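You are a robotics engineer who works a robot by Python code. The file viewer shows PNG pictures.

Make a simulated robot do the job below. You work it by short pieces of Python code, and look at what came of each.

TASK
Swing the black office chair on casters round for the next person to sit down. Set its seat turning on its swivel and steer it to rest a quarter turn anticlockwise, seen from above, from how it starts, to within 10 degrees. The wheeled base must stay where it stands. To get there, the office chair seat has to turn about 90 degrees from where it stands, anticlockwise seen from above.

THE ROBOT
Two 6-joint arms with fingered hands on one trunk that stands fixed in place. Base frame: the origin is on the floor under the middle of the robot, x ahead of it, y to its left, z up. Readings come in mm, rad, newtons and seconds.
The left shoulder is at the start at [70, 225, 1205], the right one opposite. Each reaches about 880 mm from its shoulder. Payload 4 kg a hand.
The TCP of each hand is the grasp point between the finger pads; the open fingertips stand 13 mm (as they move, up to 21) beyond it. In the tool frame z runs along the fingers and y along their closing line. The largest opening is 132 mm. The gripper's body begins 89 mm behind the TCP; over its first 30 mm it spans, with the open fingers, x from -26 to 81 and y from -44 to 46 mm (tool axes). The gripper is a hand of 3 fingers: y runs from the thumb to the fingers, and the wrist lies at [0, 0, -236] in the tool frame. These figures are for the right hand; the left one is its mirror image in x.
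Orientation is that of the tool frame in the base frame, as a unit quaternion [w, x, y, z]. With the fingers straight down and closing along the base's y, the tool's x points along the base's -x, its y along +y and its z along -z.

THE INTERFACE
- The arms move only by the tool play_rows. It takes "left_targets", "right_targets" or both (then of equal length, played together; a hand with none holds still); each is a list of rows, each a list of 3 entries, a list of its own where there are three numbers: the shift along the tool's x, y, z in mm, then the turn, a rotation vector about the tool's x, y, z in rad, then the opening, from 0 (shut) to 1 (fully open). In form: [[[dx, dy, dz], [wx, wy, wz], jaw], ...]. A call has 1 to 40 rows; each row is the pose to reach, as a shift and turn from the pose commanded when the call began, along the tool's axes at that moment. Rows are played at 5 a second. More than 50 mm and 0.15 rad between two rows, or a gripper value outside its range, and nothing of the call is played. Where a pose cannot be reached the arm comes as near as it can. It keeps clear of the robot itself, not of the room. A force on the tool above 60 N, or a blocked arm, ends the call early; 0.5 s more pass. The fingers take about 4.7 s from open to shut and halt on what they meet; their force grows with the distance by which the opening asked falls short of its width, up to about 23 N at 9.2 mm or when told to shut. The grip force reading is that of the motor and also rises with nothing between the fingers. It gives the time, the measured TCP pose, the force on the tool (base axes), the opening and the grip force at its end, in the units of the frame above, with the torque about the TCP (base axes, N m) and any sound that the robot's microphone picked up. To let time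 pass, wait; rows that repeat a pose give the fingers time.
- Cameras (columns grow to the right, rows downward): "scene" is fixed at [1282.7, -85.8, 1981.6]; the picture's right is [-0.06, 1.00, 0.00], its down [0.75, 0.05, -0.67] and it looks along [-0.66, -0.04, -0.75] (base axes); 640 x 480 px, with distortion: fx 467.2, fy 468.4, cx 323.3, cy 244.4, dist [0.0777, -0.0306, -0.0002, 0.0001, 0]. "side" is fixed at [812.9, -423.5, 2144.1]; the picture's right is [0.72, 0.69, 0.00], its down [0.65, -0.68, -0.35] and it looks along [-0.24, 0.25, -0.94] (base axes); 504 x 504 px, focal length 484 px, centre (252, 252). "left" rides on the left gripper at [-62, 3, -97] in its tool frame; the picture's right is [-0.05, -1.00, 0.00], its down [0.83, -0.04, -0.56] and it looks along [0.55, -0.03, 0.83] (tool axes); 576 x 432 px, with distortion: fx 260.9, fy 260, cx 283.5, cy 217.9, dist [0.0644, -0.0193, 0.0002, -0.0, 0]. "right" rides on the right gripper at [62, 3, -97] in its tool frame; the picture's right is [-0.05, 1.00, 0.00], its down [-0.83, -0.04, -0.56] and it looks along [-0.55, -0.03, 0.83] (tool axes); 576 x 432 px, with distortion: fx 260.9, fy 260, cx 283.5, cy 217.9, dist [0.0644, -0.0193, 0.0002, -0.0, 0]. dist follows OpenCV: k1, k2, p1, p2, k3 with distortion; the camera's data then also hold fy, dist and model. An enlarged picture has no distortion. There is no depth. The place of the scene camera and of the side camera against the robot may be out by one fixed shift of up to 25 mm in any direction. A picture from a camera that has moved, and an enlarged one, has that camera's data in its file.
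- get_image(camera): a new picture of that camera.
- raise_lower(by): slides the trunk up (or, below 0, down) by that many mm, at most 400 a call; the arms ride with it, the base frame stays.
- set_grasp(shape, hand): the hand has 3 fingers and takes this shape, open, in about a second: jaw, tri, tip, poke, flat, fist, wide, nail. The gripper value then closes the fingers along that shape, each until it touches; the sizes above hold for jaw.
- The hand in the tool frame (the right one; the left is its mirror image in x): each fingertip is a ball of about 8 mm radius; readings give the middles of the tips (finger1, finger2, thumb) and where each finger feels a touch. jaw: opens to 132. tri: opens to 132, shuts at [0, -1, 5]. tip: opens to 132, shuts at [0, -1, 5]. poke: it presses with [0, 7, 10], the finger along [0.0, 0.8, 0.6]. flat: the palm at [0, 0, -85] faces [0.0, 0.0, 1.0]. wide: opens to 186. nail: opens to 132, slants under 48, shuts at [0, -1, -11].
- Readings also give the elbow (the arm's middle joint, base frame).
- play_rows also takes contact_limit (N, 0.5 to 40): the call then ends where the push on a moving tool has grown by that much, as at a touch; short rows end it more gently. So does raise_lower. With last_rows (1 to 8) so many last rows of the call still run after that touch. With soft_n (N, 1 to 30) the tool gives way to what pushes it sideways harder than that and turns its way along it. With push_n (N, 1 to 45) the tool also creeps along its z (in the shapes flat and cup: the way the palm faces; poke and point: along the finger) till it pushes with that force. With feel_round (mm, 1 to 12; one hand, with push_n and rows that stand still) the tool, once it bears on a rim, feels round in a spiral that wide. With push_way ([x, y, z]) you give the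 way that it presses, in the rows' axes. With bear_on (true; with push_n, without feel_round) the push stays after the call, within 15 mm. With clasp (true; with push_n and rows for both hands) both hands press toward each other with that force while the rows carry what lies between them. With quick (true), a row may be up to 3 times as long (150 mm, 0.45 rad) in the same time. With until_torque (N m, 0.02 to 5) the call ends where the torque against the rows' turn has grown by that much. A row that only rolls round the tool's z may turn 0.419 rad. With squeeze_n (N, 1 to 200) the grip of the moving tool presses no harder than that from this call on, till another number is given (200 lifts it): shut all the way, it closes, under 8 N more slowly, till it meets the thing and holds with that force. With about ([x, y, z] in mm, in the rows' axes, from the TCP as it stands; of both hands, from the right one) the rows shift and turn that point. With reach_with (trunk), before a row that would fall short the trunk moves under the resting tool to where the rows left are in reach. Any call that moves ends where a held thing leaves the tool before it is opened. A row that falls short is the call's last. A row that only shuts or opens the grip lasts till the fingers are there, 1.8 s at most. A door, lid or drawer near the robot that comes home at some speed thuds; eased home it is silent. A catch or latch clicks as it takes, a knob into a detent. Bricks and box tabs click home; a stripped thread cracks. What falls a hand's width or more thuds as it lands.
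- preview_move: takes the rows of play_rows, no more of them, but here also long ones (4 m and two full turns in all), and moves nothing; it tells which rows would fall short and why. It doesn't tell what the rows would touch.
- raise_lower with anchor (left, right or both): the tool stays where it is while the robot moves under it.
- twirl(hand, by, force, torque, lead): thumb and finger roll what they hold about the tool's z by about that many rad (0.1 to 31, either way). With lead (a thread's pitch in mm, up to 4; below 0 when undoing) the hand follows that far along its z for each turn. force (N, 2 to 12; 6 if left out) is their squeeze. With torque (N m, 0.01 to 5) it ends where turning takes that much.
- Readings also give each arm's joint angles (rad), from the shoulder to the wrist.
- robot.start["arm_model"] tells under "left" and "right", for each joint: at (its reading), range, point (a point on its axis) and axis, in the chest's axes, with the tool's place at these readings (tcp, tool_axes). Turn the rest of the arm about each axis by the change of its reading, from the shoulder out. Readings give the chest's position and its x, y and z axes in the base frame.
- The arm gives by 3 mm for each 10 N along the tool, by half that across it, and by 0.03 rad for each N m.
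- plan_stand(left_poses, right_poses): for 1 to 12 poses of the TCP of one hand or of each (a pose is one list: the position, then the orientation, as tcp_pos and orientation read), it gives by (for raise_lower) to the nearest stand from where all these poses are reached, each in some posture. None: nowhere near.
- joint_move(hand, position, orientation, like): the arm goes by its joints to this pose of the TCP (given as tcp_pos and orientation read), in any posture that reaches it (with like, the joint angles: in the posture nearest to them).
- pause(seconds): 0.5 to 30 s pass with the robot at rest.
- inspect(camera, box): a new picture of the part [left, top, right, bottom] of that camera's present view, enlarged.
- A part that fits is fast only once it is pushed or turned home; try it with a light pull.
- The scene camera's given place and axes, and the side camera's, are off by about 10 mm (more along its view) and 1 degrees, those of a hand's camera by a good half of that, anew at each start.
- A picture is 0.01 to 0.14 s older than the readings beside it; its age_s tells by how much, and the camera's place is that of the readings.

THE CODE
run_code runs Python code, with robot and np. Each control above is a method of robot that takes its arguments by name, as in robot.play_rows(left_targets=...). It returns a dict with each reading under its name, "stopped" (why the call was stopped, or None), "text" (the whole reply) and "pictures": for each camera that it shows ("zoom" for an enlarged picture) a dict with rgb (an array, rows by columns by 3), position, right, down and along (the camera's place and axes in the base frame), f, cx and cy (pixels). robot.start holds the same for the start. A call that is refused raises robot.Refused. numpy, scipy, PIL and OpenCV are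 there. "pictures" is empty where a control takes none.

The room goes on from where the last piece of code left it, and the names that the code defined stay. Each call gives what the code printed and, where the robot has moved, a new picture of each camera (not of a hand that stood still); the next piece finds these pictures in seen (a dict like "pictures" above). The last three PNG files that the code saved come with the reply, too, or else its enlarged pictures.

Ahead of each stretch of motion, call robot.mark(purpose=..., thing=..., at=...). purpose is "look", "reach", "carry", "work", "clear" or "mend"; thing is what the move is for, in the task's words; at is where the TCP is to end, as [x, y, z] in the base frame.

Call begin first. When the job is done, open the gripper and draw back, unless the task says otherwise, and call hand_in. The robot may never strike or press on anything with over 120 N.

Request:
begin()

```text
The code runs in /workdir/runs/start0.
time: 0.0
left_tcp_pos: [550.4, 226.3, 1381.3]
left_orientation: [-0.002, 0.0, 1.0, 0.001]
left_force: [-0.7, -1.1, -0.2]
left_ft_torque: [-0.02, 0.03, -0.03]
left_opening: 131.7
left_gripper_force: 0.2
left_shape: jaw
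left_fingertips: [[-12.0, 73.0, 5.0], [12.1, 74.0, 5.1], [-0.4, -74.7, 4.1]]
left_joint angles: [2.695, 0.0, 0.0, 0.747, 0.0, -1.932, 1.571]
left_elbow: [237.0, 226.9, 1481.0]
right_tcp_pos: [547.5, -226.0, 1241.5]
right_orientation: [-0.001, 0.0, 1.0, 0.0]
right_force: [-0.5, -0.1, 0.2]
right_ft_torque: [0.03, -0.02, -0.03]
right_opening: 132.0
right_gripper_force: 0.0
right_shape: jaw
right_fingertips: [[12.2, 73.5, 5.0], [-11.4, 73.9, 5.1], [-0.6, -74.9, 3.9]]
right_joint angles: [2.819, 0.0, 0.0, 1.384, 0.0, -1.417, -1.571]
right_elbow: [202.0, -223.4, 1500.7]
trunk travel left (down, up): [-738.0, 102.0]
chest position: [22.8, -0.7, 1205.4]
chest axes: [[0.9998, 0.0, -0.0191], [0.0, 1.0, 0.0], [0.0191, 0.0, 0.9998]]
at 0 s; pictures: scene, right, left, side
```

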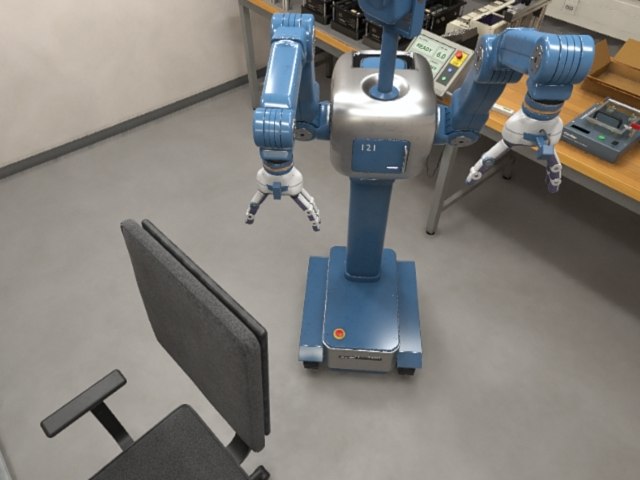

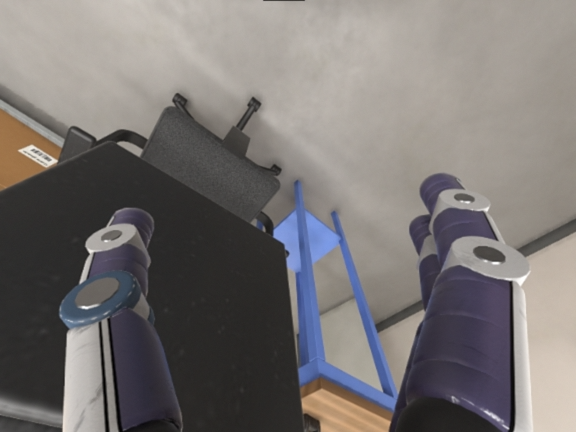

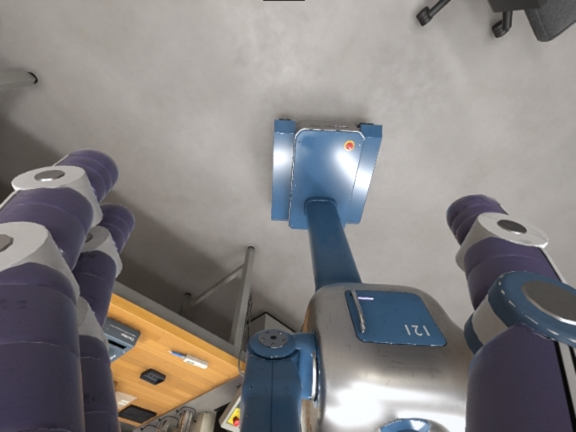

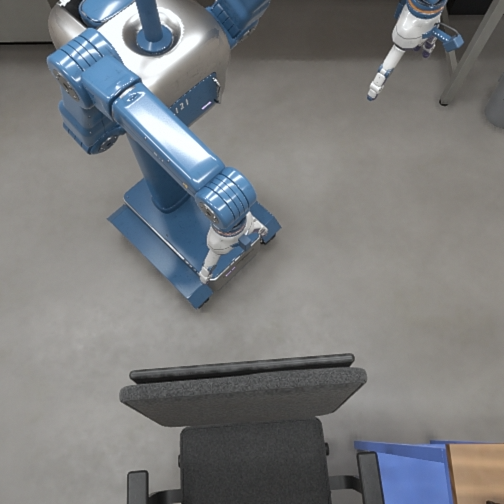

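```python
import numpy as np, cv2, json
from PIL import Image
S=robot.start
print(S.keys())
print(S['arm_model'])
for k,p in S['pictures'].items():
    print(k,{a:b for a,b in p.items() if a!='rgb'})
    Image.fromarray(p['rgb']).save(f'start_{k}.png')
for k in ['scene','side','right']:
    im=Image.fromarray(S['pictures'][k]['rgb']); im.resize((im.width*2,im.height*2),Image.LANCZOS).save(f'big_{k}.png')
```

```text
dict_keys(['stopped', 'text', 'time', 'left_tcp_pos', 'left_orientation', 'left_force', 'left_ft_torque', 'left_opening', 'left_gripper_force', 'left_shape', 'left_fingertips', 'left_joint angles', 'left_elbow', 'right_tcp_pos', 'right_orientation', 'right_force', 'right_ft_torque', 'right_opening', 'right_gripper_force', 'right_shape', 'right_fingertips', 'right_joint angles', 'right_elbow', 'trunk travel left (down, up)', 'chest position', 'chest axes', 'pictures', 'arm_model'])
{'left': {'at': [2.69514, 0.0, 0.0, 0.74683, -0.00017, -1.9326, 1.57027], 'range': [[-1.15192, 2.96706], [-0.40143, 2.56563], [0.0, 0.0], [0.03491, 2.51327], [-2.86234, 2.86234], [-2.00713, 2.00713], [-3.00197, 3.00197]], 'point': [[46.9, 155.0, 1.3], [46.9, 225.0, 1.3], [87.0, 225.0, 89.4], [207.9, 225.0, 282.5], [290.0, 225.0, 349.4], [489.1, 225.0, 432.8], [491.0, 225.0, 377.8]], 'axis': [[0.0, -1.0, 0.0], [-0.9101, 0.0, 0.4144], [0.0, 0.0, 0.0], [0.0, 1.0, 0.0], [-0.9223, 0.0, -0.3864], [0.0001, -1.0, -0.0003], [-0.0349, -0.0003, 0.9994]], 'slides': [False, False, False, False, False, False, False], 'tcp': [497.3, 225.0, 196.6], 'tool_axes': [[-0.9994, 0.0004, -0.0349], [0.0004, 1.0, 0.0003], [0.0349, 0.0003, -0.9994]]}, 'right': {'at': [2.81818, 0.0, 0.0, 1.38405, 0.0, -1.41668, -1.5708], 'range': [[-1.15192, 2.96706], [-0.40143, 2.56563], [0.0, 0.0], [0.03491, 2.51327], [-2.86234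, 2.86234], [-2.00713, 2.00713], [-3.00197, 3.00197]], 'point': [[46.9, -155.0, 1.3], [46.9, -225.0, 1.3], [75.9, -225.0, 93.7], [172.1, -225.0, 300.1], [276.5, -225.0, 318.0], [490.9, -225.0, 292.7], [492.9, -225.0, 237.8]], 'axis': [[0.0, -1.0, 0.0], [0.9541, 0.0, -0.2995], [0.0, 0.0, 0.0], [0.0, 1.0, 0.0001], [0.9931, 0.0, -0.1171], [0.0, -1.0, 0.0], [0.0368, 0.0, -0.9993]], 'slides': [False, False, False, False, False, False, False], 'tcp': [499.6, -225.0, 56.5], 'tool_axes': [[-0.9993, 0.0001, -0.0368], [0.0001, 1.0, 0.0], [0.0368, 0.0, -0.9993]]}}
scene {'position': array([1282.7,  -85.8, 1981.6]), 'right': array([-0.0641,  0.9979,  0.    ]), 'down': array([ 0.7453,  0.0478, -0.665 ]), 'along': array([-0.6636, -0.0426, -0.7469]), 'f': 467.2, 'cx': 323.3, 'cy': 244.4, 'fy': 468.4, 'dist': array([ 0.0777, -0.0306, -0.0002,  0.0001,  0.    ]), 'model': 'radial', 'age_s': 0.108}
right {'position': array([ 485.9, -221.3, 1339.3]), 'right': array([ 5.210e-02,  9.986e-01, -8.000e-04]), 'down': array([ 0.831 , -0.0428,  0.5547]), 'along': array([ 0.5539, -0.0295, -0.8321]), 'f': 260.9, 'cx': 283.5, 'cy': 217.9, 'fy': 260.0, 'dist': array([ 0.0644, -0.0193,  0.0002, -0.    ,  0.    ]), 'model': 'radial', 'age_s': 0.102}
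left {'position': array([ 614.4,  228. , 1476.9]), 'right': array([ 5.180e-02, -9.987e-01,  9.000e-04]), 'down': array([-0.8288, -0.0425,  0.5579]), 'along': array([-0.5571, -0.0296, -0.8299]), 'f': 260.9, 'cx': 283.5, 'cy': 217.9, 'fy': 260.0, 'dist': array([ 0.0644, -0.0193,  0.0002, -0.    ,  0.    ]), 'model': 'radial', 'age_s': 0.098}
side {'position': array([ 812.9, -423.5, 2144.1]), 'right': array([0.7197, 0.6943, 0.    ]), 'down': array([ 0.6517, -0.6754, -0.3451]), 'along': array([-0.2396,  0.2484, -0.9386]), 'f': 484.0, 'cx': 252.0, 'cy': 252.0, 'age_s': 0.103}
at 0 s; pictures: big_scene.png, big_side.png, big_right.png
```

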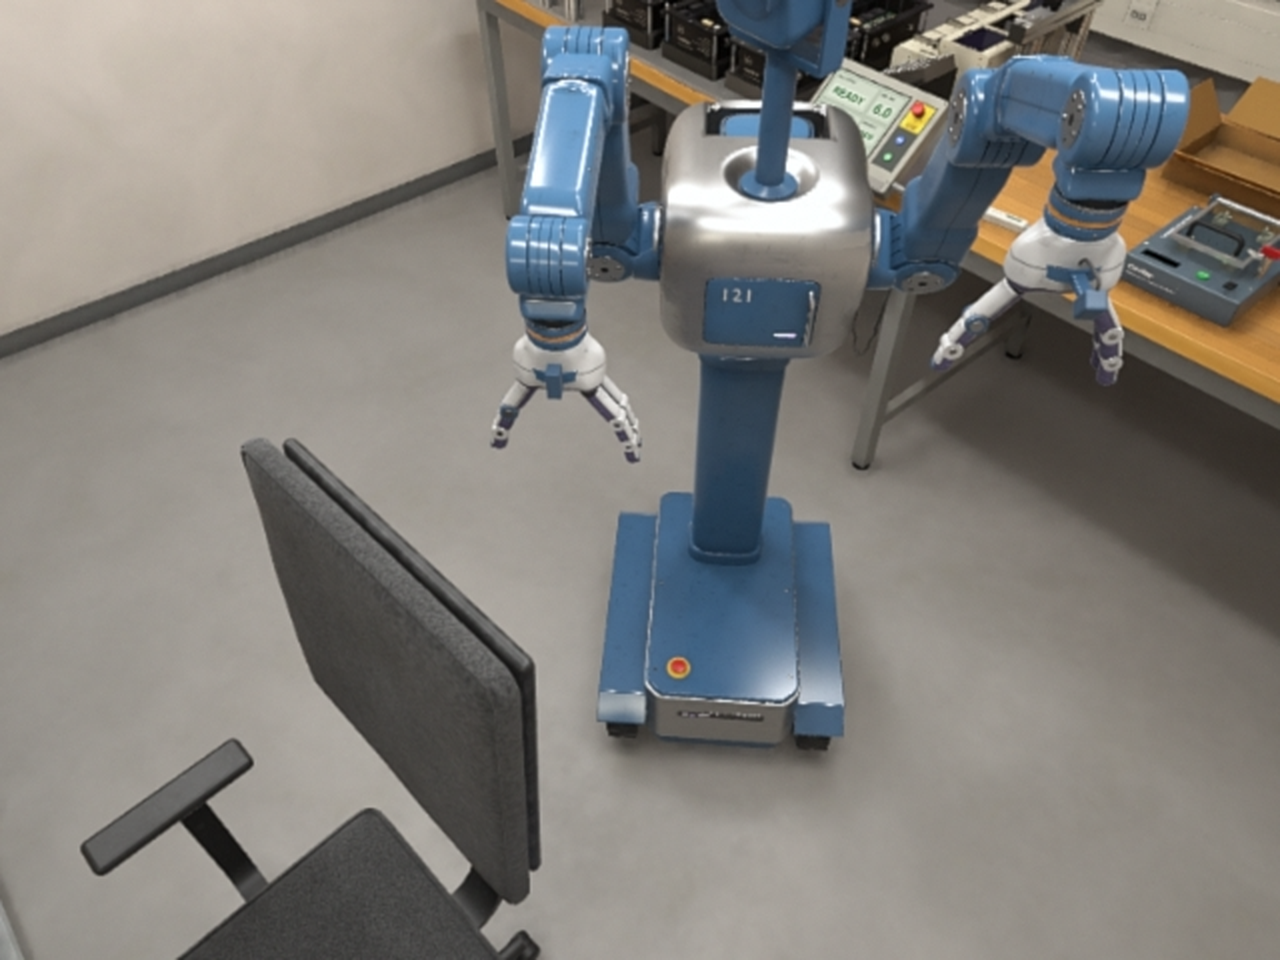

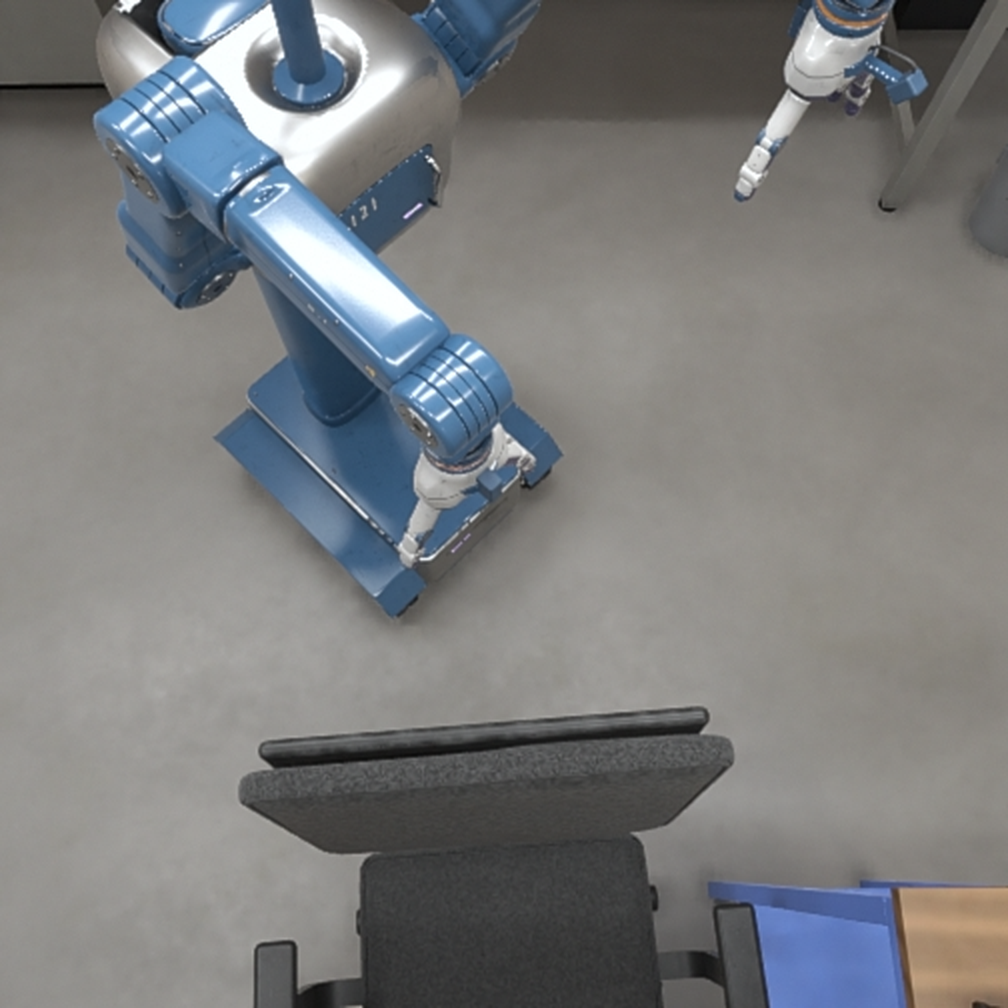

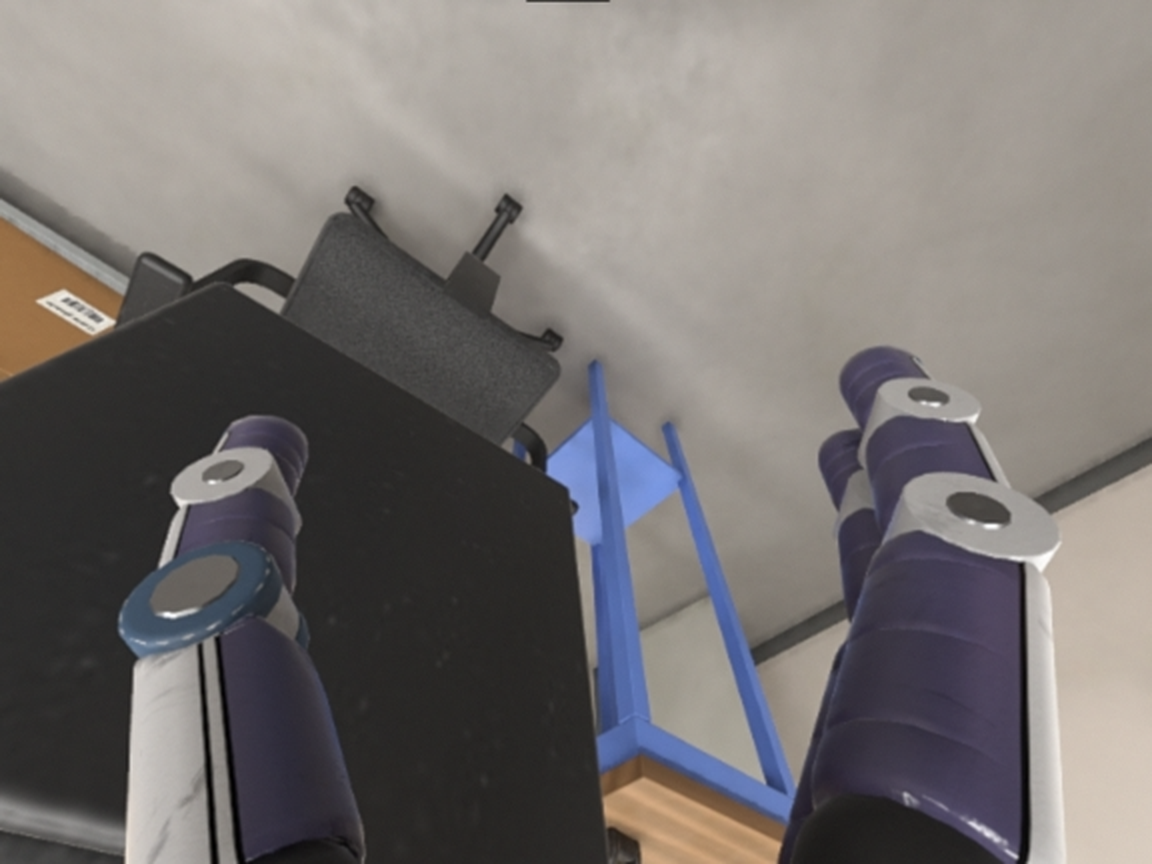

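```python
def ray(p,u,v):
    fy=p.get('fy',p['f'])
    if 'dist' in p and p['dist'] is not None:
        K=np.array([[p['f'],0,p['cx']],[0,fy,p['cy']],[0,0,1]])
        x,y=cv2.undistortPoints(np.array([[[u,v]]],float),K,np.array(p['dist']))[0,0]
    else:
        x,y=(u-p['cx'])/p['f'],(v-p['cy'])/fy
    d=np.array(p['along'])+x*np.array(p['right'])+y*np.array(p['down'])
    return np.array(p['position'],float),d/np.linalg.norm(d)
def tri(*rays):
    A=np.zeros((3,3));b=np.zeros(3)
    for o,d in rays:
        M=np.eye(3)-np.outer(d,d);A+=M;b+=M@o
    X=np.linalg.solve(A,b)
    return X,[round(float(np.linalg.norm(np.cross(X-o,d))),1) for o,d in rays]
def onz(p,u,v,z):
    o,d=ray(p,u,v);return o+d*(z-o[2])/d[2]
def proj(p,X):
    X=np.atleast_2d(np.array(X,float))-np.array(p['position'])
    c=np.stack([X@np.array(p['right']),X@np.array(p['down']),X@np.array(p['along'])],1)
    K=np.array([[p['f'],0,p['cx']],[0,p.get('fy',p['f']),p['cy']],[0,0,1]])
    d=np.array(p['dist']) if p.get('dist') is not None else np.zeros(5)
    return cv2.projectPoints(c,np.zeros(3),np.zeros(3),K,d)[0][:,0,:]
P=S['pictures']
Z={}
Z['side']=robot.inspect(camera='side',box=[100,300,404,504])['pictures']['zoom']
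Z['scene']=robot.inspect(camera='scene',box=[20,200,320,480])['pictures']['zoom']
Z['right']=robot.inspect(camera='right',box=[40,70,360,300])['pictures']['zoom']
for k,p in Z.items(): print(k,p['rgb'].shape,{a:b for a,b in p.items() if a!='rgb'})
```

```text
side (504, 504, 3) {'position': array([ 812.9, -423.5, 2144.1]), 'right': array([0.7197, 0.6943, 0.    ]), 'down': array([ 0.6517, -0.6754, -0.3451]), 'along': array([-0.2396,  0.2484, -0.9386]), 'f': 802.4, 'cx': 252.0, 'cy': 86.2, 'age_s': 0.103}
scene (480, 640, 3) {'position': array([1282.7,  -85.8, 1981.6]), 'right': array([-0.0641,  0.9979,  0.    ]), 'down': array([ 0.7453,  0.0478, -0.665 ]), 'along': array([-0.6636, -0.0426, -0.7469]), 'f': 814.6, 'cx': 558.7, 'cy': 77.0, 'age_s': 0.108}
right (435, 576, 3) {'position': array([ 485.9, -221.3, 1339.3]), 'right': array([ 5.210e-02,  9.986e-01, -8.000e-04]), 'down': array([ 0.831 , -0.0428,  0.5547]), 'along': array([ 0.5539, -0.0295, -0.8321]), 'f': 484.4, 'cx': 434.7, 'cy': 276.7, 'age_s': 0.102}
at 0 s; pictures: 002_zoom.png, 003_zoom.png, 004_zoom.png
```

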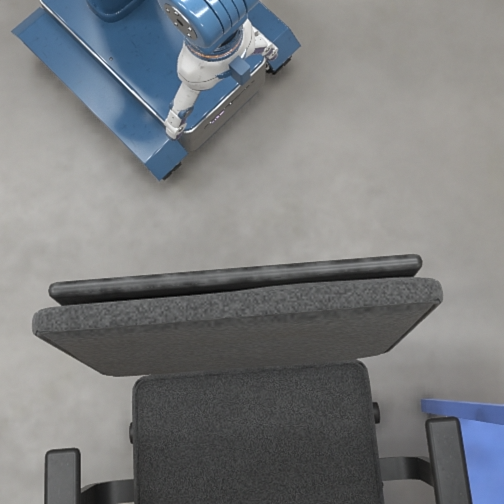

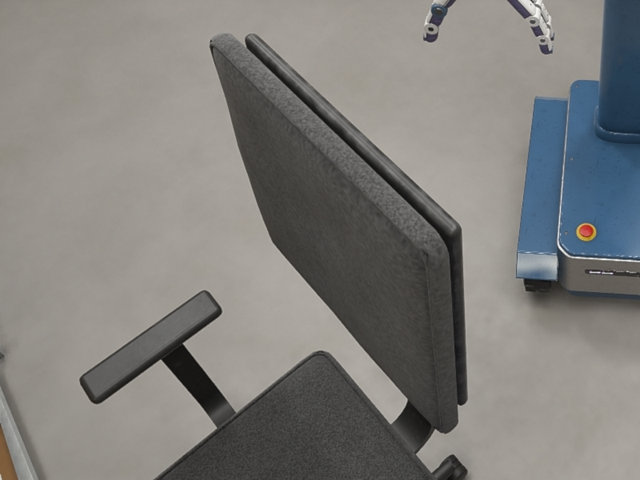

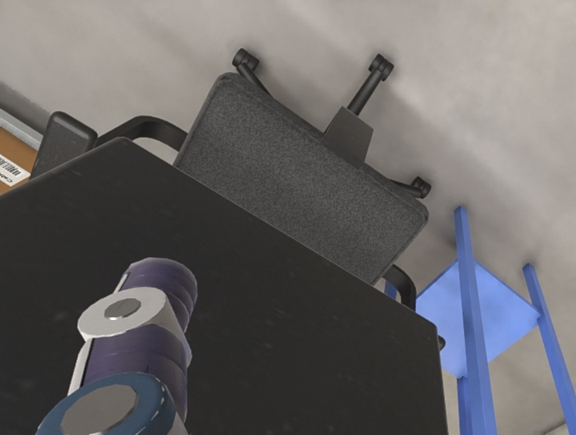

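```python
zs,zc,zr=Z['side'],Z['scene'],Z['right']
pts={
'shell top R(-y)':[(zs,55,289),(zc,252,38)],
'shell top L':[(zs,417,260),(zc,457,228)],
'cush top R':[(zs,40,318),(zc,221,39)],
'cush top L':[(zs,436,288),(zc,437,248)],
'armR rear':[(zs,63,450),(zc,213,301),(zr,76,120)],
'seat rear R':[(zs,138,380),(zc,322,352),(zr,224,76)],
'seat rear L':[(zs,364,364),(zr,427,210)],
'shell bottom L':[(zc,464,403),(zr,436,325)],
'cush bottom L':[(zs,386,352),(zc,447,431)],
'cush bottom R':[(zs,104,375),(zc,273,243)],
}
for k,v in pts.items():
    X,e=tri(*[ray(*a) for a in v]);print(k,X.round(0),e)
for uv in [(246,59),(381,67),(421,186)]: print('caster',onz(zr,*uv,35).round(0))
print('left cam casters',onz(P['left'],424,16,35).round(0),onz(P['left'],500,29,35).round(0))
for uv in [(460,208),(529,266)]: print('table leg',onz(zr,*uv,0).round(0))
print('table leg side',onz(zs,423,406,0).round(0),onz(P['side'],431,442,0).round(0))
print('table top corner',tri(ray(P['side'],447,444),ray(P['right'],321,378)))
# calibration check with fingertips
from scipy.spatial.transform import Rotation as Rot
def Rq(q): return Rot.from_quat([q[1],q[2],q[3],q[0]])
for h in ['right','left']:
    T=np.array(S[h+'_tcp_pos'])+Rq(S[h+'_orientation']).apply(S[h+'_fingertips'])
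    print(h,T.round(0),'\n',(proj(P['scene'],T)*2).round(0).tolist(),(proj(P['side'],T)*2).round(0).tolist())
```

```text
shell top R(-y) [ 599. -507. 1260.] [4.3, 4.3]
shell top L [ 857. -214. 1268.] [2.3, 2.3]
cush top R [ 613. -537. 1271.] [5.0, 5.0]
cush top L [ 889. -226. 1284.] [2.8, 2.8]
armR rear [ 658. -733.  646.] [7.1, 5.6, 5.8]
seat rear R [ 649. -590.  435.] [10.2, 7.0, 11.3]
seat rear L [ 952. -251.  385.] [13.2, 13.2]
shell bottom L [ 884. -241.  854.] [0.2, 0.2]
cush bottom L [ 929. -255.  876.] [0.5, 0.5]
cush bottom R [ 646. -578.  839.] [4.6, 4.6]
caster [ 679. -703.   35.]
caster [ 715. -369.   35.]
caster [1039. -291.   35.]
left cam casters [ 717. -368.   35.] [ 684. -710.   35.]
table leg [1131. -179.    0.]
table leg [1351.   42.    0.]
table leg side [1159. -170.    0.] [1377.   56.    0.]
table top corner (array([1129.50534558, -163.14612371, 1039.1893194 ]), [6.8, 6.8])
right [[ 535. -152. 1237.]
 [ 559. -152. 1236.]
 [ 548. -301. 1238.]] 
 [[630.0, 431.0], [629.0, 446.0], [497.0, 433.0]] [[493.0, 454.0], [510.0, 469.0], [396.0, 563.0]]
left [[ 562.  299. 1376.]
 [ 538.  300. 1376.]
 [ 551.  152. 1377.]] 
 [[1094.0, 368.0], [1089.0, 352.0], [935.0, 354.0]] [[828.0, 114.0], [809.0, 100.0], [724.0, 196.0]]
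at 0 s; pictures: none, as the robot has not moved
```

```python
Z['rc']=robot.inspect(camera='right',box=[160,80,300,185])['pictures']['zoom']
Z['lc']=robot.inspect(camera='left',box=[405,0,575,80])['pictures']['zoom']
Z['rb']=robot.inspect(camera='right',box=[0,70,160,200])['pictures']['zoom']
```

```text
at 0 s; pictures: 005_zoom.png, 006_zoom.png, 007_zoom.png
```

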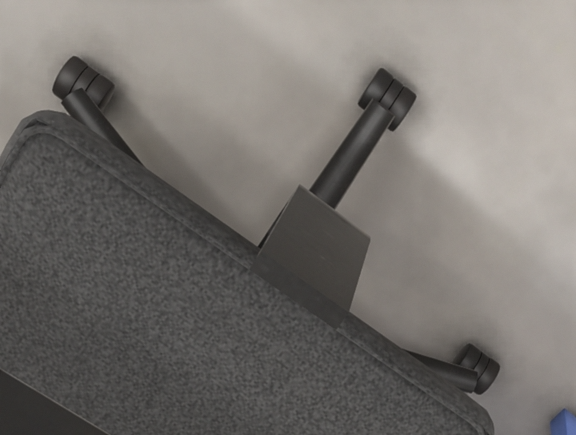

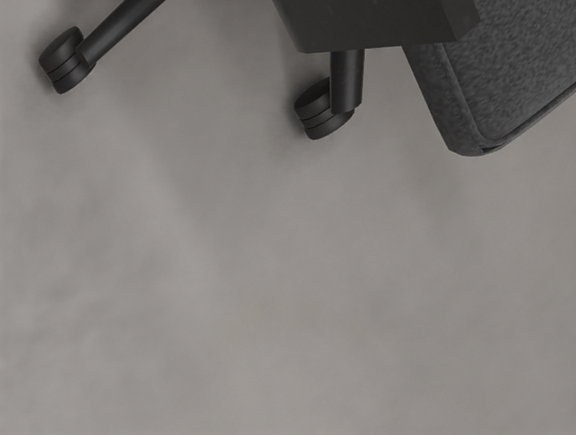

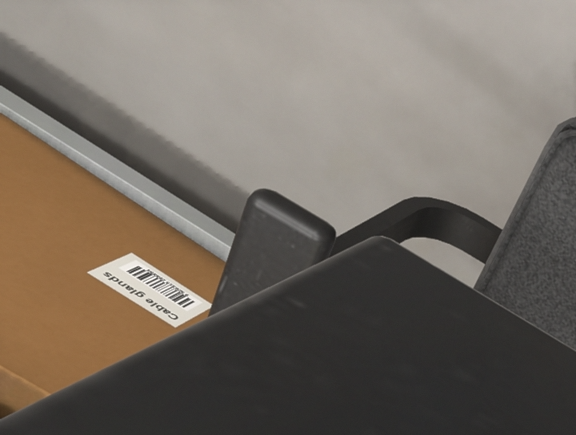

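```python
Z['sL']=robot.inspect(camera='side',box=[300,335,390,425])['pictures']['zoom']
Z['sR']=robot.inspect(camera='side',box=[110,350,200,440])['pictures']['zoom']
Z['sH']=robot.inspect(camera='side',box=[190,205,280,295])['pictures']['zoom']
```

```text
at 0 s; pictures: 008_zoom.png, 009_zoom.png, 010_zoom.png
```

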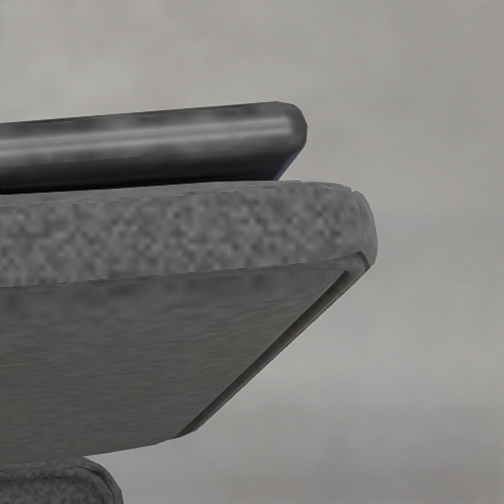

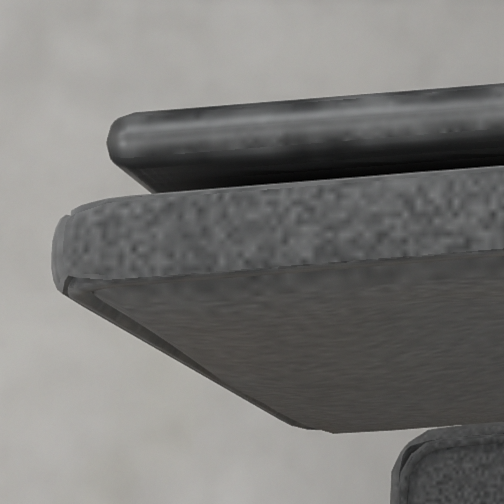

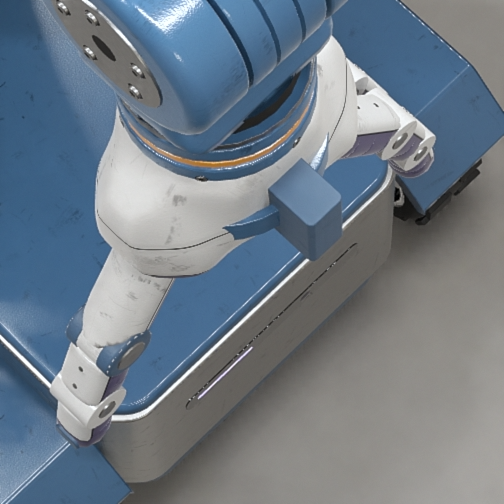

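```python
Z['cL']=robot.inspect(camera='scene',box=[200,295,310,377])['pictures']['zoom']
Z['cR']=robot.inspect(camera='scene',box=[90,195,200,277])['pictures']['zoom']
Z['cH']=robot.inspect(camera='scene',box=[228,160,338,242])['pictures']['zoom']
```

```text
at 0 s; pictures: 011_zoom.png, 012_zoom.png, 013_zoom.png
```

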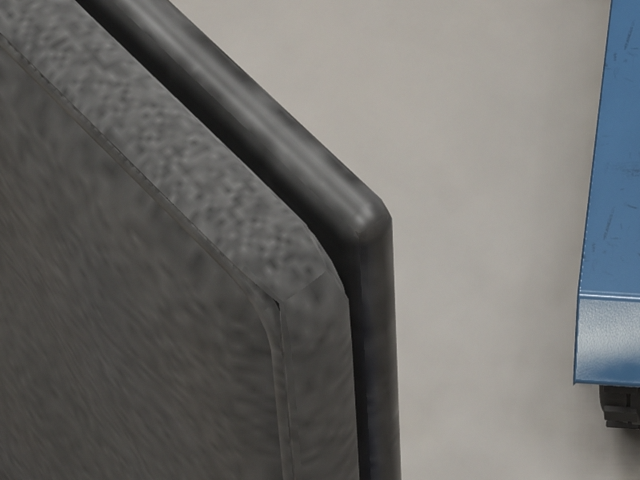

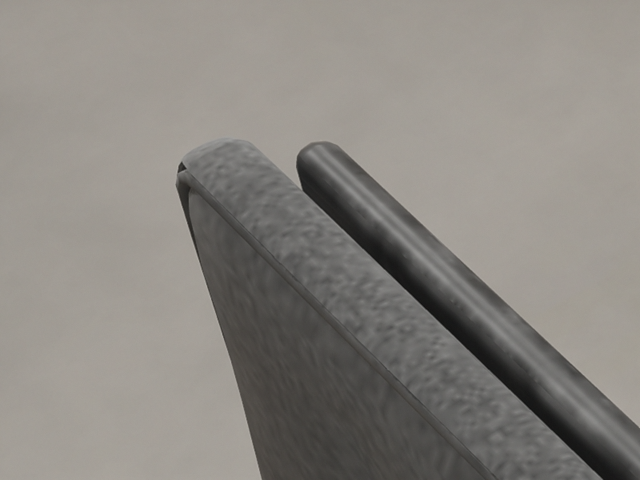

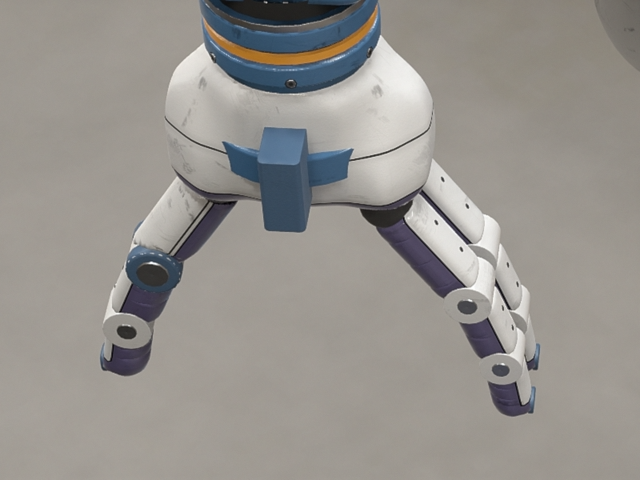

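```python
Z['cHL']=robot.inspect(camera='scene',box=[460,120,570,202])['pictures']['zoom']
Z['sHL']=robot.inspect(camera='side',box=[355,10,455,110])['pictures']['zoom']
Z['lB']=robot.inspect(camera='left',box=[260,110,400,230])['pictures']['zoom']
for h,ks in [('right',['cH','sH']),('left',['cHL','sHL'])]:
    T=np.array(S[h+'_tcp_pos'])+Rq(S[h+'_orientation']).apply(S[h+'_fingertips'])
    for k in ks: print(k,proj(Z[k],T).round(0).tolist())
    print(h,proj(P[h],T).round(1).tolist())
```

```text
cH [[506.0, 325.0], [503.0, 369.0], [120.0, 329.0]]
sH [[315.0, 124.0], [363.0, 165.0], [45.0, 428.0]]
right [[455.6, 172.5], [440.1, 219.2], [116.2, 215.0]]
cHL [[506.0, 375.0], [492.0, 327.0], [50.0, 332.0]]
sHL [[298.0, 238.0], [251.0, 202.0], [36.0, 443.0]]
left [[103.9, 179.3], [119.1, 226.4], [444.6, 218.5]]
at 0 s; pictures: 014_zoom.png, 015_zoom.png, 016_zoom.png
```

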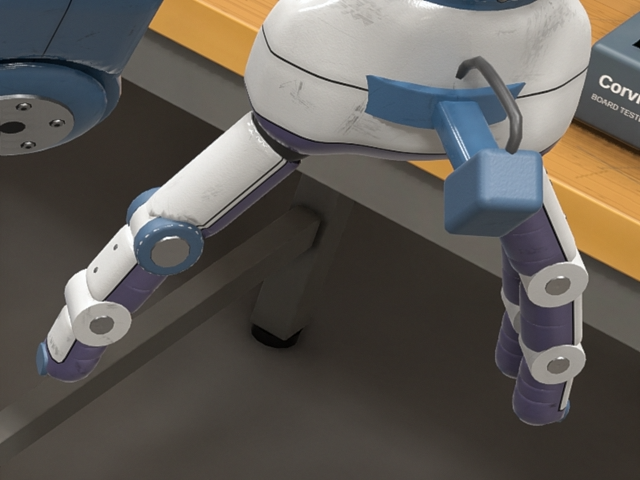

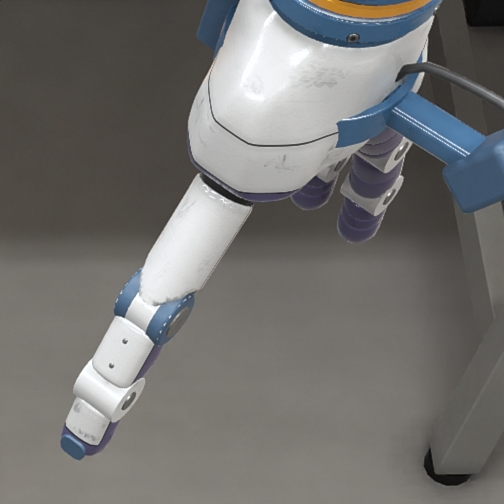

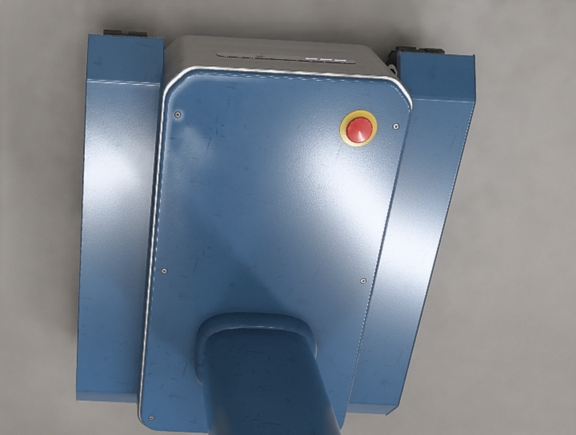

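```python
Z['sAL']=robot.inspect(camera='side',box=[310,404,460,504])['pictures']['zoom']
Z['sAR']=robot.inspect(camera='side',box=[110,414,200,504])['pictures']['zoom']
Z['cAR']=robot.inspect(camera='scene',box=[0,355,165,480])['pictures']['zoom']
```

```text
at 0 s; pictures: 017_zoom.png, 018_zoom.png, 019_zoom.png
```

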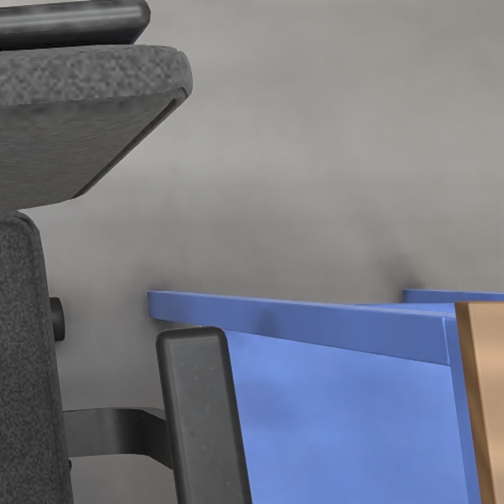

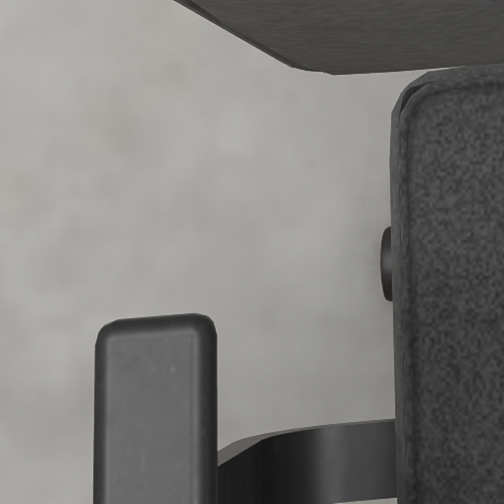

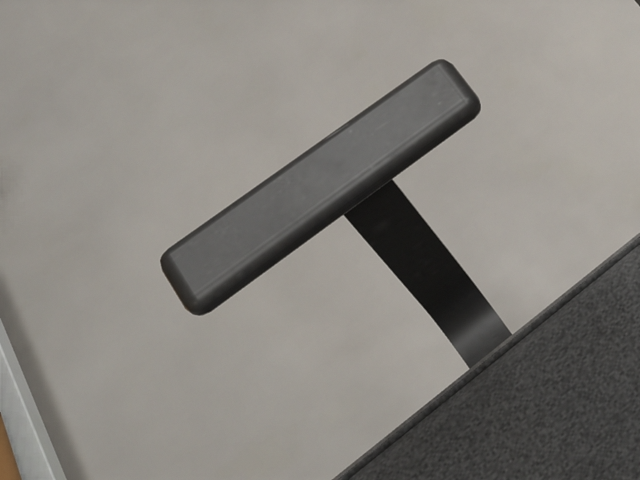

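```python
from scipy.optimize import least_squares
cams=['scene','side','right','left']
def camof(k):
    return {'scene':'scene','side':'side','right':'right'}.get(k) or {'c':'scene','s':'side','r':'right','l':'left'}[k[0]]
def corr(p,e):
    # e: shift (right,down,along) and rotvec in camera axes
    M=np.stack([p['right'],p['down'],p['along']],1); q=dict(p)
    q['position']=np.array(p['position'])+M@e[:3]
    M2=M@Rot.from_rotvec(e[3:]).as_matrix()
    q['right'],q['down'],q['along']=M2.T
    return q
Tr=np.array(S['right_tcp_pos'])+Rq(S['right_orientation']).apply([[12,74,5],[-12,74,5],[0,-75,4]])
Tl=np.array(S['left_tcp_pos'])+Rq(S['left_orientation']).apply([[-12,74,5],[12,74,5],[0,-75,4]])
Z['r0']=P['right'];Z['l0']=P['left'];Z['c0']=P['scene'];Z['s0']=P['side']
known=[('cH',Tr[0],519,352,3),('cH',Tr[1],514,395,3),('cH',Tr[2],127,355,3),('sH',Tr[1],412,156,4),('sH',Tr[2],86,424,4),
('cHL',Tl[0],540,400,3),('cHL',Tl[1],521,354,3),('cHL',Tl[2],73,358,3),('sHL',Tl[0],358,220,3),('sHL',Tl[1],311,187,3),('sHL',Tl[2],86,432,3),
('r0',Tr[0],441,193,2),('r0',Tr[1],426,231,2),('r0',Tr[2],133,226,2),('l0',Tl[0],89,174,3),('l0',Tl[1],111,225,3),('l0',Tl[2],473,217,3)]
g0=dict(cx=935,cy=-555,psi=-41.4,stf=-285,stl=195,stz=1260,sbf=-245,sbz=855,cf=-235,cl=205,cz=1275,af=-90,ao=335,ai=300,az=645,aff=130,lr=280,lz=80,la=180,co=20,
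 ex=250,ey=-100,ez=250)
names=list(g0)
def ch(g,f,l,z,dpsi=0):
    a=np.radians(g['psi']+dpsi);return np.array([g['cx']+f*np.cos(a)-l*np.sin(a),g['cy']+f*np.sin(a)+l*np.cos(a),z])
def model(g):
    o=[]
    def add(X,*obs):
        for ob in obs:o.append((ob[0],X,*ob[1:]))
    add(ch(g,g['stf'],g['stl'],g['stz']),('sL',280,126,3),('cL',363,219,3))
    add(ch(g,g['stf'],-g['stl'],g['stz']),('sR',133,139,3),('cR',323,166,3))
    add(ch(g,g['sbf'],g['stl'],g['sbz']),('right',430,329,2),('scene',461,399,2))
    add(ch(g,g['sbf'],-g['stl'],g['sbz']),('rb',381,252,4))
    add(ch(g,g['cf'],g['cl'],g['cz']),('sL',358,254,3),('cL',281,302,3))
    add(ch(g,g['cf'],-g['cl'],g['cz']),('sR',70,280,3),('cR',184,168,3))
    add(ch(g,g['af'],-g['ao'],g['az']),('sAR',110,335,3),('cAR',440,73,3),('rb',262,204,4))
    add(ch(g,g['af'],-g['ai'],g['az']),('sAR',202,329,3),('cAR',466,103,3),('rb',320,233,4))
    add(ch(g,g['af'],g['ao'],g['az']),('sAL',217,335,2))
    add(ch(g,g['af'],g['ai'],g['az']),('sAL',167,338,2))
    add(ch(g,g['aff'],-g['ao'],g['az']),('cAR',176,266,3))
    add(ch(g,g['aff'],-g['ai'],g['az']),('cAR',199,299,3))
    for da,obs,obc in [(72,[('rc',74,98,3),('lc',346,106,3)],[('rc',84,85,3),('lc',325,108,3)]),(0,[('rc',380,110,3),('lc',86,56,3)],[('rc',388,98,3),('lc',68,60,3)]),(-72,[('rc',477,381,3)],[('rc',476,368,3)])]:
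        a=np.radians(g['la']+da)
        add(ch(g,g['lr']*np.cos(a),g['lr']*np.sin(a),g['lz']),*obs)
        add(ch(g,g['lr']*np.cos(a)-g['co'],g['lr']*np.sin(a),27),*obc)
    add(np.array([g['ex'],g['ey'],g['ez']]),('lB',360,130,3),('c0',339,333,1))
    return o
def res(x,show=False):
    E={c:x[6*i:6*i+6] for i,c in enumerate(cams)}
    sh=x[24:27]
    g=dict(zip(names,x[27:]))
    r=[]
    for k,X,u,v,s in known+model(g):
        d=proj(corr(Z[k],E[camof(k)]),X)[0]-[u,v]
        if show: print(k,X.round(0),d.round(1))
        r+=list(d/s)
    for c in cams:
        M=np.stack([P[c]['right'],P[c]['down'],P[c]['along']],1)
        k=1 if c in('scene','side') else .6
        t=E[c][:3]-(M.T@sh if k==1 else 0)
        r+=list(t/(k*np.array([6,6,15])))+list(E[c][3:]/(k*0.011))
    r+=list(sh/12)
    return np.array(r)
sol=least_squares(res,np.r_[np.zeros(27),list(g0.values())],x_scale='jac')
res(sol.x,True)
sd=np.sqrt(np.diag(np.linalg.inv(sol.jac.T@sol.jac)))
E={c:sol.x[6*i:6*i+6] for i,c in enumerate(cams)};G=dict(zip(names,sol.x[27:]))
for c in cams:print(c,E[c][:3].round(1),np.degrees(E[c][3:]).round(2))
print({n:(round(G[n],1),round(s,1)) for n,s in zip(names,sd[27:])},sol.cost)
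```

```text
cH [ 535. -152. 1237.] [-0.5  1. ]
cH [ 559. -152. 1236.] [-0.3  2.9]
cH [ 547. -301. 1238.] [0.4 0.5]
sH [ 559. -152. 1236.] [-1.1  2.1]
sH [ 547. -301. 1238.] [ 0.2 -3.9]
cHL [ 562.  300. 1376.] [-0.8  0.7]
cHL [ 538.  300. 1376.] [-0.3 -1.1]
cHL [ 550.  151. 1377.] [-0.7 -2. ]
sHL [ 562.  300. 1376.] [0.6 0.9]
sHL [ 538.  300. 1376.] [-1.6 -0.4]
sHL [ 550.  151. 1377.] [ 3.1 -2.2]
r0 [ 535. -152. 1237.] [-0.8 -2.4]
r0 [ 559. -152. 1236.] [0.8 0.7]
r0 [ 547. -301. 1238.] [-0.2  0.7]
l0 [ 562.  300. 1376.] [ 0.6 -1.5]
l0 [ 538.  300. 1376.] [-0.5  0.4]
l0 [ 550.  151. 1377.] [-1.   1.6]
sL [ 842. -224. 1260.] [-1.5  1.4]
cL [ 842. -224. 1260.] [2.5 0.1]
sR [ 591. -513. 1260.] [0.9 1.9]
cR [ 591. -513. 1260.] [ 0.4 -2.1]
right [ 869. -247.  876.] [-0.2  0.3]
scene [ 869. -247.  876.] [ 0.5 -0. ]
rb [ 617. -536.  876.] [0.9 0.5]
sL [ 883. -241. 1279.] [-1.5 -0.9]
cL [ 883. -241. 1279.] [-0.9  2.4]
sR [ 613. -551. 1279.] [ 0.8 -0.7]
cR [ 613. -551. 1279.] [-0.7 -2.3]
sAR [ 639. -755.  660.] [4.1 1.5]
cAR [ 639. -755.  660.] [ 0.5 -2. ]
rb [ 639. -755.  660.] [-0.5 -3.3]
sAR [ 666. -723.  660.] [-3.6  0.3]
cAR [ 666. -723.  660.] [1.7 3.2]
rb [ 666. -723.  660.] [-1.3  1.5]
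sAL [1089. -239.  660.] [-0.4 -0.9]
sAL [1061. -270.  660.] [-0.1  0.3]
cAR [ 799. -894.  660.] [-1.7 -4.7]
cAR [ 826. -862.  660.] [0.6 3.1]
rc [ 686. -708.   62.] [-0.7 -0.6]
lc [ 686. -708.   62.] [ 1.5 -2. ]
rc [ 682. -704.   27.] [1.3 2.6]
lc [ 682. -704.   27.] [-0.1  0. ]
rc [ 715. -368.   62.] [ 3.3 -1.8]
lc [ 715. -368.   62.] [-1.8  0.2]
rc [ 711. -365.   27.] [0.5 0.3]
lc [ 711. -365.   27.] [0.1 1.5]
rc [1046. -291.   62.] [-3.4  0.8]
rc [1043. -288.   27.] [ 0.5 -0. ]
lB [224. -95. 271.] [-0.1 -0.1]
c0 [224. -95. 271.] [-0. -0.]
scene [-1.5  1.1 12.2] [ 0.69 -0.16 -0.04]
side [-6.1  1.6  9.6] [-0.05 -0.61 -0.33]
right [ -1.2  -6.7 -12.3] [-0.24  0.19  0.1 ]
left [-3.6  0.7 11.5] [ 0.07 -0.02 -0.14]
{'cx': (np.float64(933.7), np.float64(5.2)), 'cy': (np.float64(-557.7), np.float64(4.2)), 'psi': (np.float64(-41.0), np.float64(0.1)), 'stf': (np.float64(-288.1), np.float64(6.5)), 'stl': (np.float64(191.7), np.float64(0.7)), 'stz': (np.float64(1259.9), np.float64(2.1)), 'sbf': (np.float64(-253.0), np.float64(6.0)), 'sbz': (np.float64(875.9), np.float64(3.4)), 'cf': (np.float64(-246.3), np.float64(6.5)), 'cl': (np.float64(206.1), np.float64(0.8)), 'cz': (np.float64(1278.5), np.float64(2.2)), 'af': (np.float64(-92.8), np.float64(6.2)), 'ao': (np.float64(342.3), np.float64(1.9)), 'ai': (np.float64(300.5), np.float64(1.8)), 'az': (np.float64(660.1), np.float64(4.9)), 'aff': (np.float64(118.9), np.float64(6.8)), 'lr': (np.float64(289.8), np.float64(1.8)), 'lz': (np.float64(61.8), np.float64(8.3)), 'la': (np.float64(180.2), np.float64(0.3)), 'co': (np.float64(4.8), np.float64(3.4)), 'ex': (np.float64(223.6), np.float64(8.9)), 'ey': (np.float64(-94.7), np.float64(4.7)), 'ez': (np.float64(271.0), np.float64(19.1))} 20.159183455946522
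at 0 s; pictures: none, as the robot has not moved
```

```python
C=lambda k:corr(Z[k],E[camof(k)])
ctr=np.array([G['cx'],G['cy']])
for z in [50,100,150,250]:
    a,b=onz(C('rb'),0,87,z),onz(C('rb'),232,232,z);c,d=onz(C('cAR'),0,320,z),onz(C('cAR'),68,480,z)
    def dist(a,b):
        u=(b-a)[:2];u/=np.linalg.norm(u);w=ctr-a[:2];return round(abs(u[0]*w[1]-u[1]*w[0]))
    print(z,a.round(),b.round(),dist(a,b),c.round(),d.round(),dist(c,d))
for uv in [(149,293),(150,317)]:
    X=onz(C('sAL'),*uv,0);print('table leg',X.round(),np.linalg.norm(X[:2]-ctr))
X,e=tri(ray(C('sAL'),458,303),ray(C('r0'),321,378));print('table top',X.round(),e,np.linalg.norm(X[:2]-ctr))
R0=Rq(S['right_orientation']);p0=np.array(S['right_tcp_pos'])
for n,a,b in [('block lower outer',(310,261),(265,229)),('block upper outer',(307,229),(259,165)),('thumb mid joint',(133,353),(152,273)),('thumb distal joint',(107,408),(127,332))]:
    X,e=tri(ray(C('sH'),*a),ray(C('cH'),*b));print(n,R0.inv().apply(X-p0).round(),e)
AM=S['arm_model']['right']
chest=np.array(S['chest position']);CA=np.array(S['chest axes']).T
def fk(q,dz=0,pts=False):
    R=np.eye(3);t=np.zeros(3);J=[]
    for i in range(7):
        ax=np.array(AM['axis'][i]);pt=np.array(AM['point'][i])
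        J.append(chest+[0,0,dz]+CA@(R@pt+t))
        if i==2: continue
        Ri=Rot.from_rotvec(ax/np.linalg.norm(ax)*(q[i]-AM['at'][i])).as_matrix()
        t=t+R@(pt-Ri@pt);R=R@Ri
    p=chest+[0,0,dz]+CA@(R@np.array(AM['tcp'])+t);Rt=Rot.from_matrix(CA@R@np.array(AM['tool_axes']).T)
    return (p,Rt,J) if pts else (p,Rt)
print(fk(S['right_joint angles'])[0],fk(S['right_joint angles'])[1].as_quat())
idx=[0,1,3,4,5,6];rng=np.array(AM['range'])[idx]
def ik(p,R,q0,dz):
    def f(x):
        q=np.zeros(7);q[idx]=x;pp,RR=fk(q,dz);return np.r_[pp-p,300*(RR*R.inv()).as_rotvec()]
    s=least_squares(f,np.clip(np.array(q0)[idx],rng[:,0]+1e-3,rng[:,1]-1e-3),bounds=(rng[:,0],rng[:,1]));q=np.zeros(7);q[idx]=s.x;return q,np.linalg.norm(s.fun)
def gpose(th,al,be,s,f=-268,z=1240,ga=0):
    # chair frame axes f,l,z ; base tool: x=l,y=f,z=-z ; al>0: wrist to +l ; be>0: wrist to -f
    B=Rot.from_matrix(np.array([[0,1,0],[1,0,0],[0,0,-1]]).T)
    R=Rot.from_euler('z',G['psi']+th+ga,degrees=True)*Rot.from_euler('y',-be,degrees=True)*Rot.from_euler('x',-al,degrees=True)*B
    return ch(G,f,s,z,th),R
for s,be,a0,a1 in [(120,20,-35,38),(110,18,-36,42),(120,25,-33,38)]:
    print(s,be,a0,a1);q=np.array(S['right_joint angles']);q[6]=0.5
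    for th in np.linspace(0,90,7):
        p,R=gpose(th,a0+(a1-a0)*th/90,be,s);q,e=ik(p,R,q,100);w=p+R.apply([0,0,-236])
        print(th,p.round(),round(np.linalg.norm(w-[70,-225,1305])),q.round(2),round(e,1))
```

```text
50 [  622. -1505.    50.] [  828. -1294.    50.] 439 [  649. -1422.    50.] [  795. -1274.    50.] 405
100 [  616. -1455.   100.] [  814. -1253.   100.] 401 [  665. -1387.   100.] [  808. -1243.   100.] 392
150 [  610. -1406.   150.] [  800. -1211.   150.] 362 [  682. -1352.   150.] [  820. -1212.   150.] 379
250 [  599. -1307.   250.] [  773. -1128.   250.] 285 [  714. -1283.   250.] [  845. -1150.   250.] 353
table leg [1126. -176.    0.] 427.26214272646985
table leg [1145. -196.    0.] 418.5871071878521
table top [1109. -170. 1051.] [0.3, 0.3] 425.3878528289059
block lower outer [ -44.   -7. -105.] [0.5, 0.5]
block upper outer [ -44.   -7. -133.] [0.2, 0.2]
thumb mid joint [-11. -57. -51.] [0.9, 0.9]
thumb distal joint [ -8. -71. -17.] [0.6, 0.6]
[ 523.27776832 -225.69999694 1252.73308477] [-5.00033871e-05  9.99958331e-01 -1.37663754e-06  9.12869693e-03]
120 20 -35 38
0.0 [ 810. -291. 1240.] 625 [ 2.09  0.21  0.    0.65  0.36 -0.88  0.24] 0.0
15.0 [ 746. -332. 1240.] 606 [ 2.26  0.29  0.    0.87  0.18 -0.97  0.05] 0.0
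30.0 [ 694. -389. 1240.] 591 [ 2.37  0.38  0.    1.   -0.05 -1.01 -0.13] 0.0
45.0 [ 658. -457. 1240.] 579 [ 2.46  0.48  0.    1.09 -0.29 -0.99 -0.32] 0.0
60.0 [ 641. -531. 1240.] 574 [ 2.52  0.61  0.    1.12 -0.51 -0.92 -0.54] 0.0
75.0 [ 644. -608. 1240.] 584 [ 2.51  0.73  0.    1.05 -0.6  -0.79 -0.85] 0.0
90.0 [ 667. -681. 1240.] 615 [ 2.34  0.8   0.    0.79 -0.29 -0.7  -1.4 ] 0.0
110 18 -36 42
0.0 [ 804. -299. 1240.] 625 [ 2.1   0.24  0.    0.66  0.39 -0.91  0.22] 0.0
15.0 [ 741. -341. 1240.] 612 [ 2.23  0.31  0.    0.81  0.18 -1.03  0.05] 0.0
30.0 [ 692. -398. 1240.] 600 [ 2.34  0.38  0.    0.93 -0.05 -1.08 -0.13] 0.0
45.0 [ 659. -467. 1240.] 588 [ 2.43  0.47  0.    1.02 -0.31 -1.05 -0.33] 0.0
60.0 [ 645. -541. 1240.] 580 [ 2.49  0.59  0.    1.08 -0.54 -0.93 -0.53] 0.0
75.0 [ 650. -616. 1240.] 585 [ 2.49  0.71  0.    1.05 -0.66 -0.77 -0.8 ] 0.0
90.0 [ 675. -688. 1240.] 611 [ 2.35  0.79  0.    0.83 -0.37 -0.6  -1.34] 0.0
120 25 -33 38
0.0 [ 810. -291. 1240.] 613 [ 2.16  0.19  0.    0.8   0.29 -0.74  0.24] 0.0
15.0 [ 746. -332. 1240.] 588 [ 2.33  0.28  0.    1.02  0.12 -0.8   0.05] 0.0
30.0 [ 694. -389. 1240.] 570 [ 2.45  0.39  0.    1.15 -0.11 -0.84 -0.11] 0.0
45.0 [ 658. -457. 1240.] 559 [ 2.54  0.52  0.    1.22 -0.36 -0.85 -0.28] 0.0
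60.0 [ 641. -531. 1240.] 559 [ 2.59  0.66  0.    1.22 -0.57 -0.81 -0.5 ] 0.0
75.0 [ 644. -608. 1240.] 576 [ 2.56  0.78  0.    1.11 -0.6  -0.72 -0.84] 0.0
90.0 [ 667. -681. 1240.] 614 [ 2.35  0.83  0.    0.79 -0.19 -0.69 -1.46] 0.0
at 0 s; pictures: none, as the robot has not moved
```

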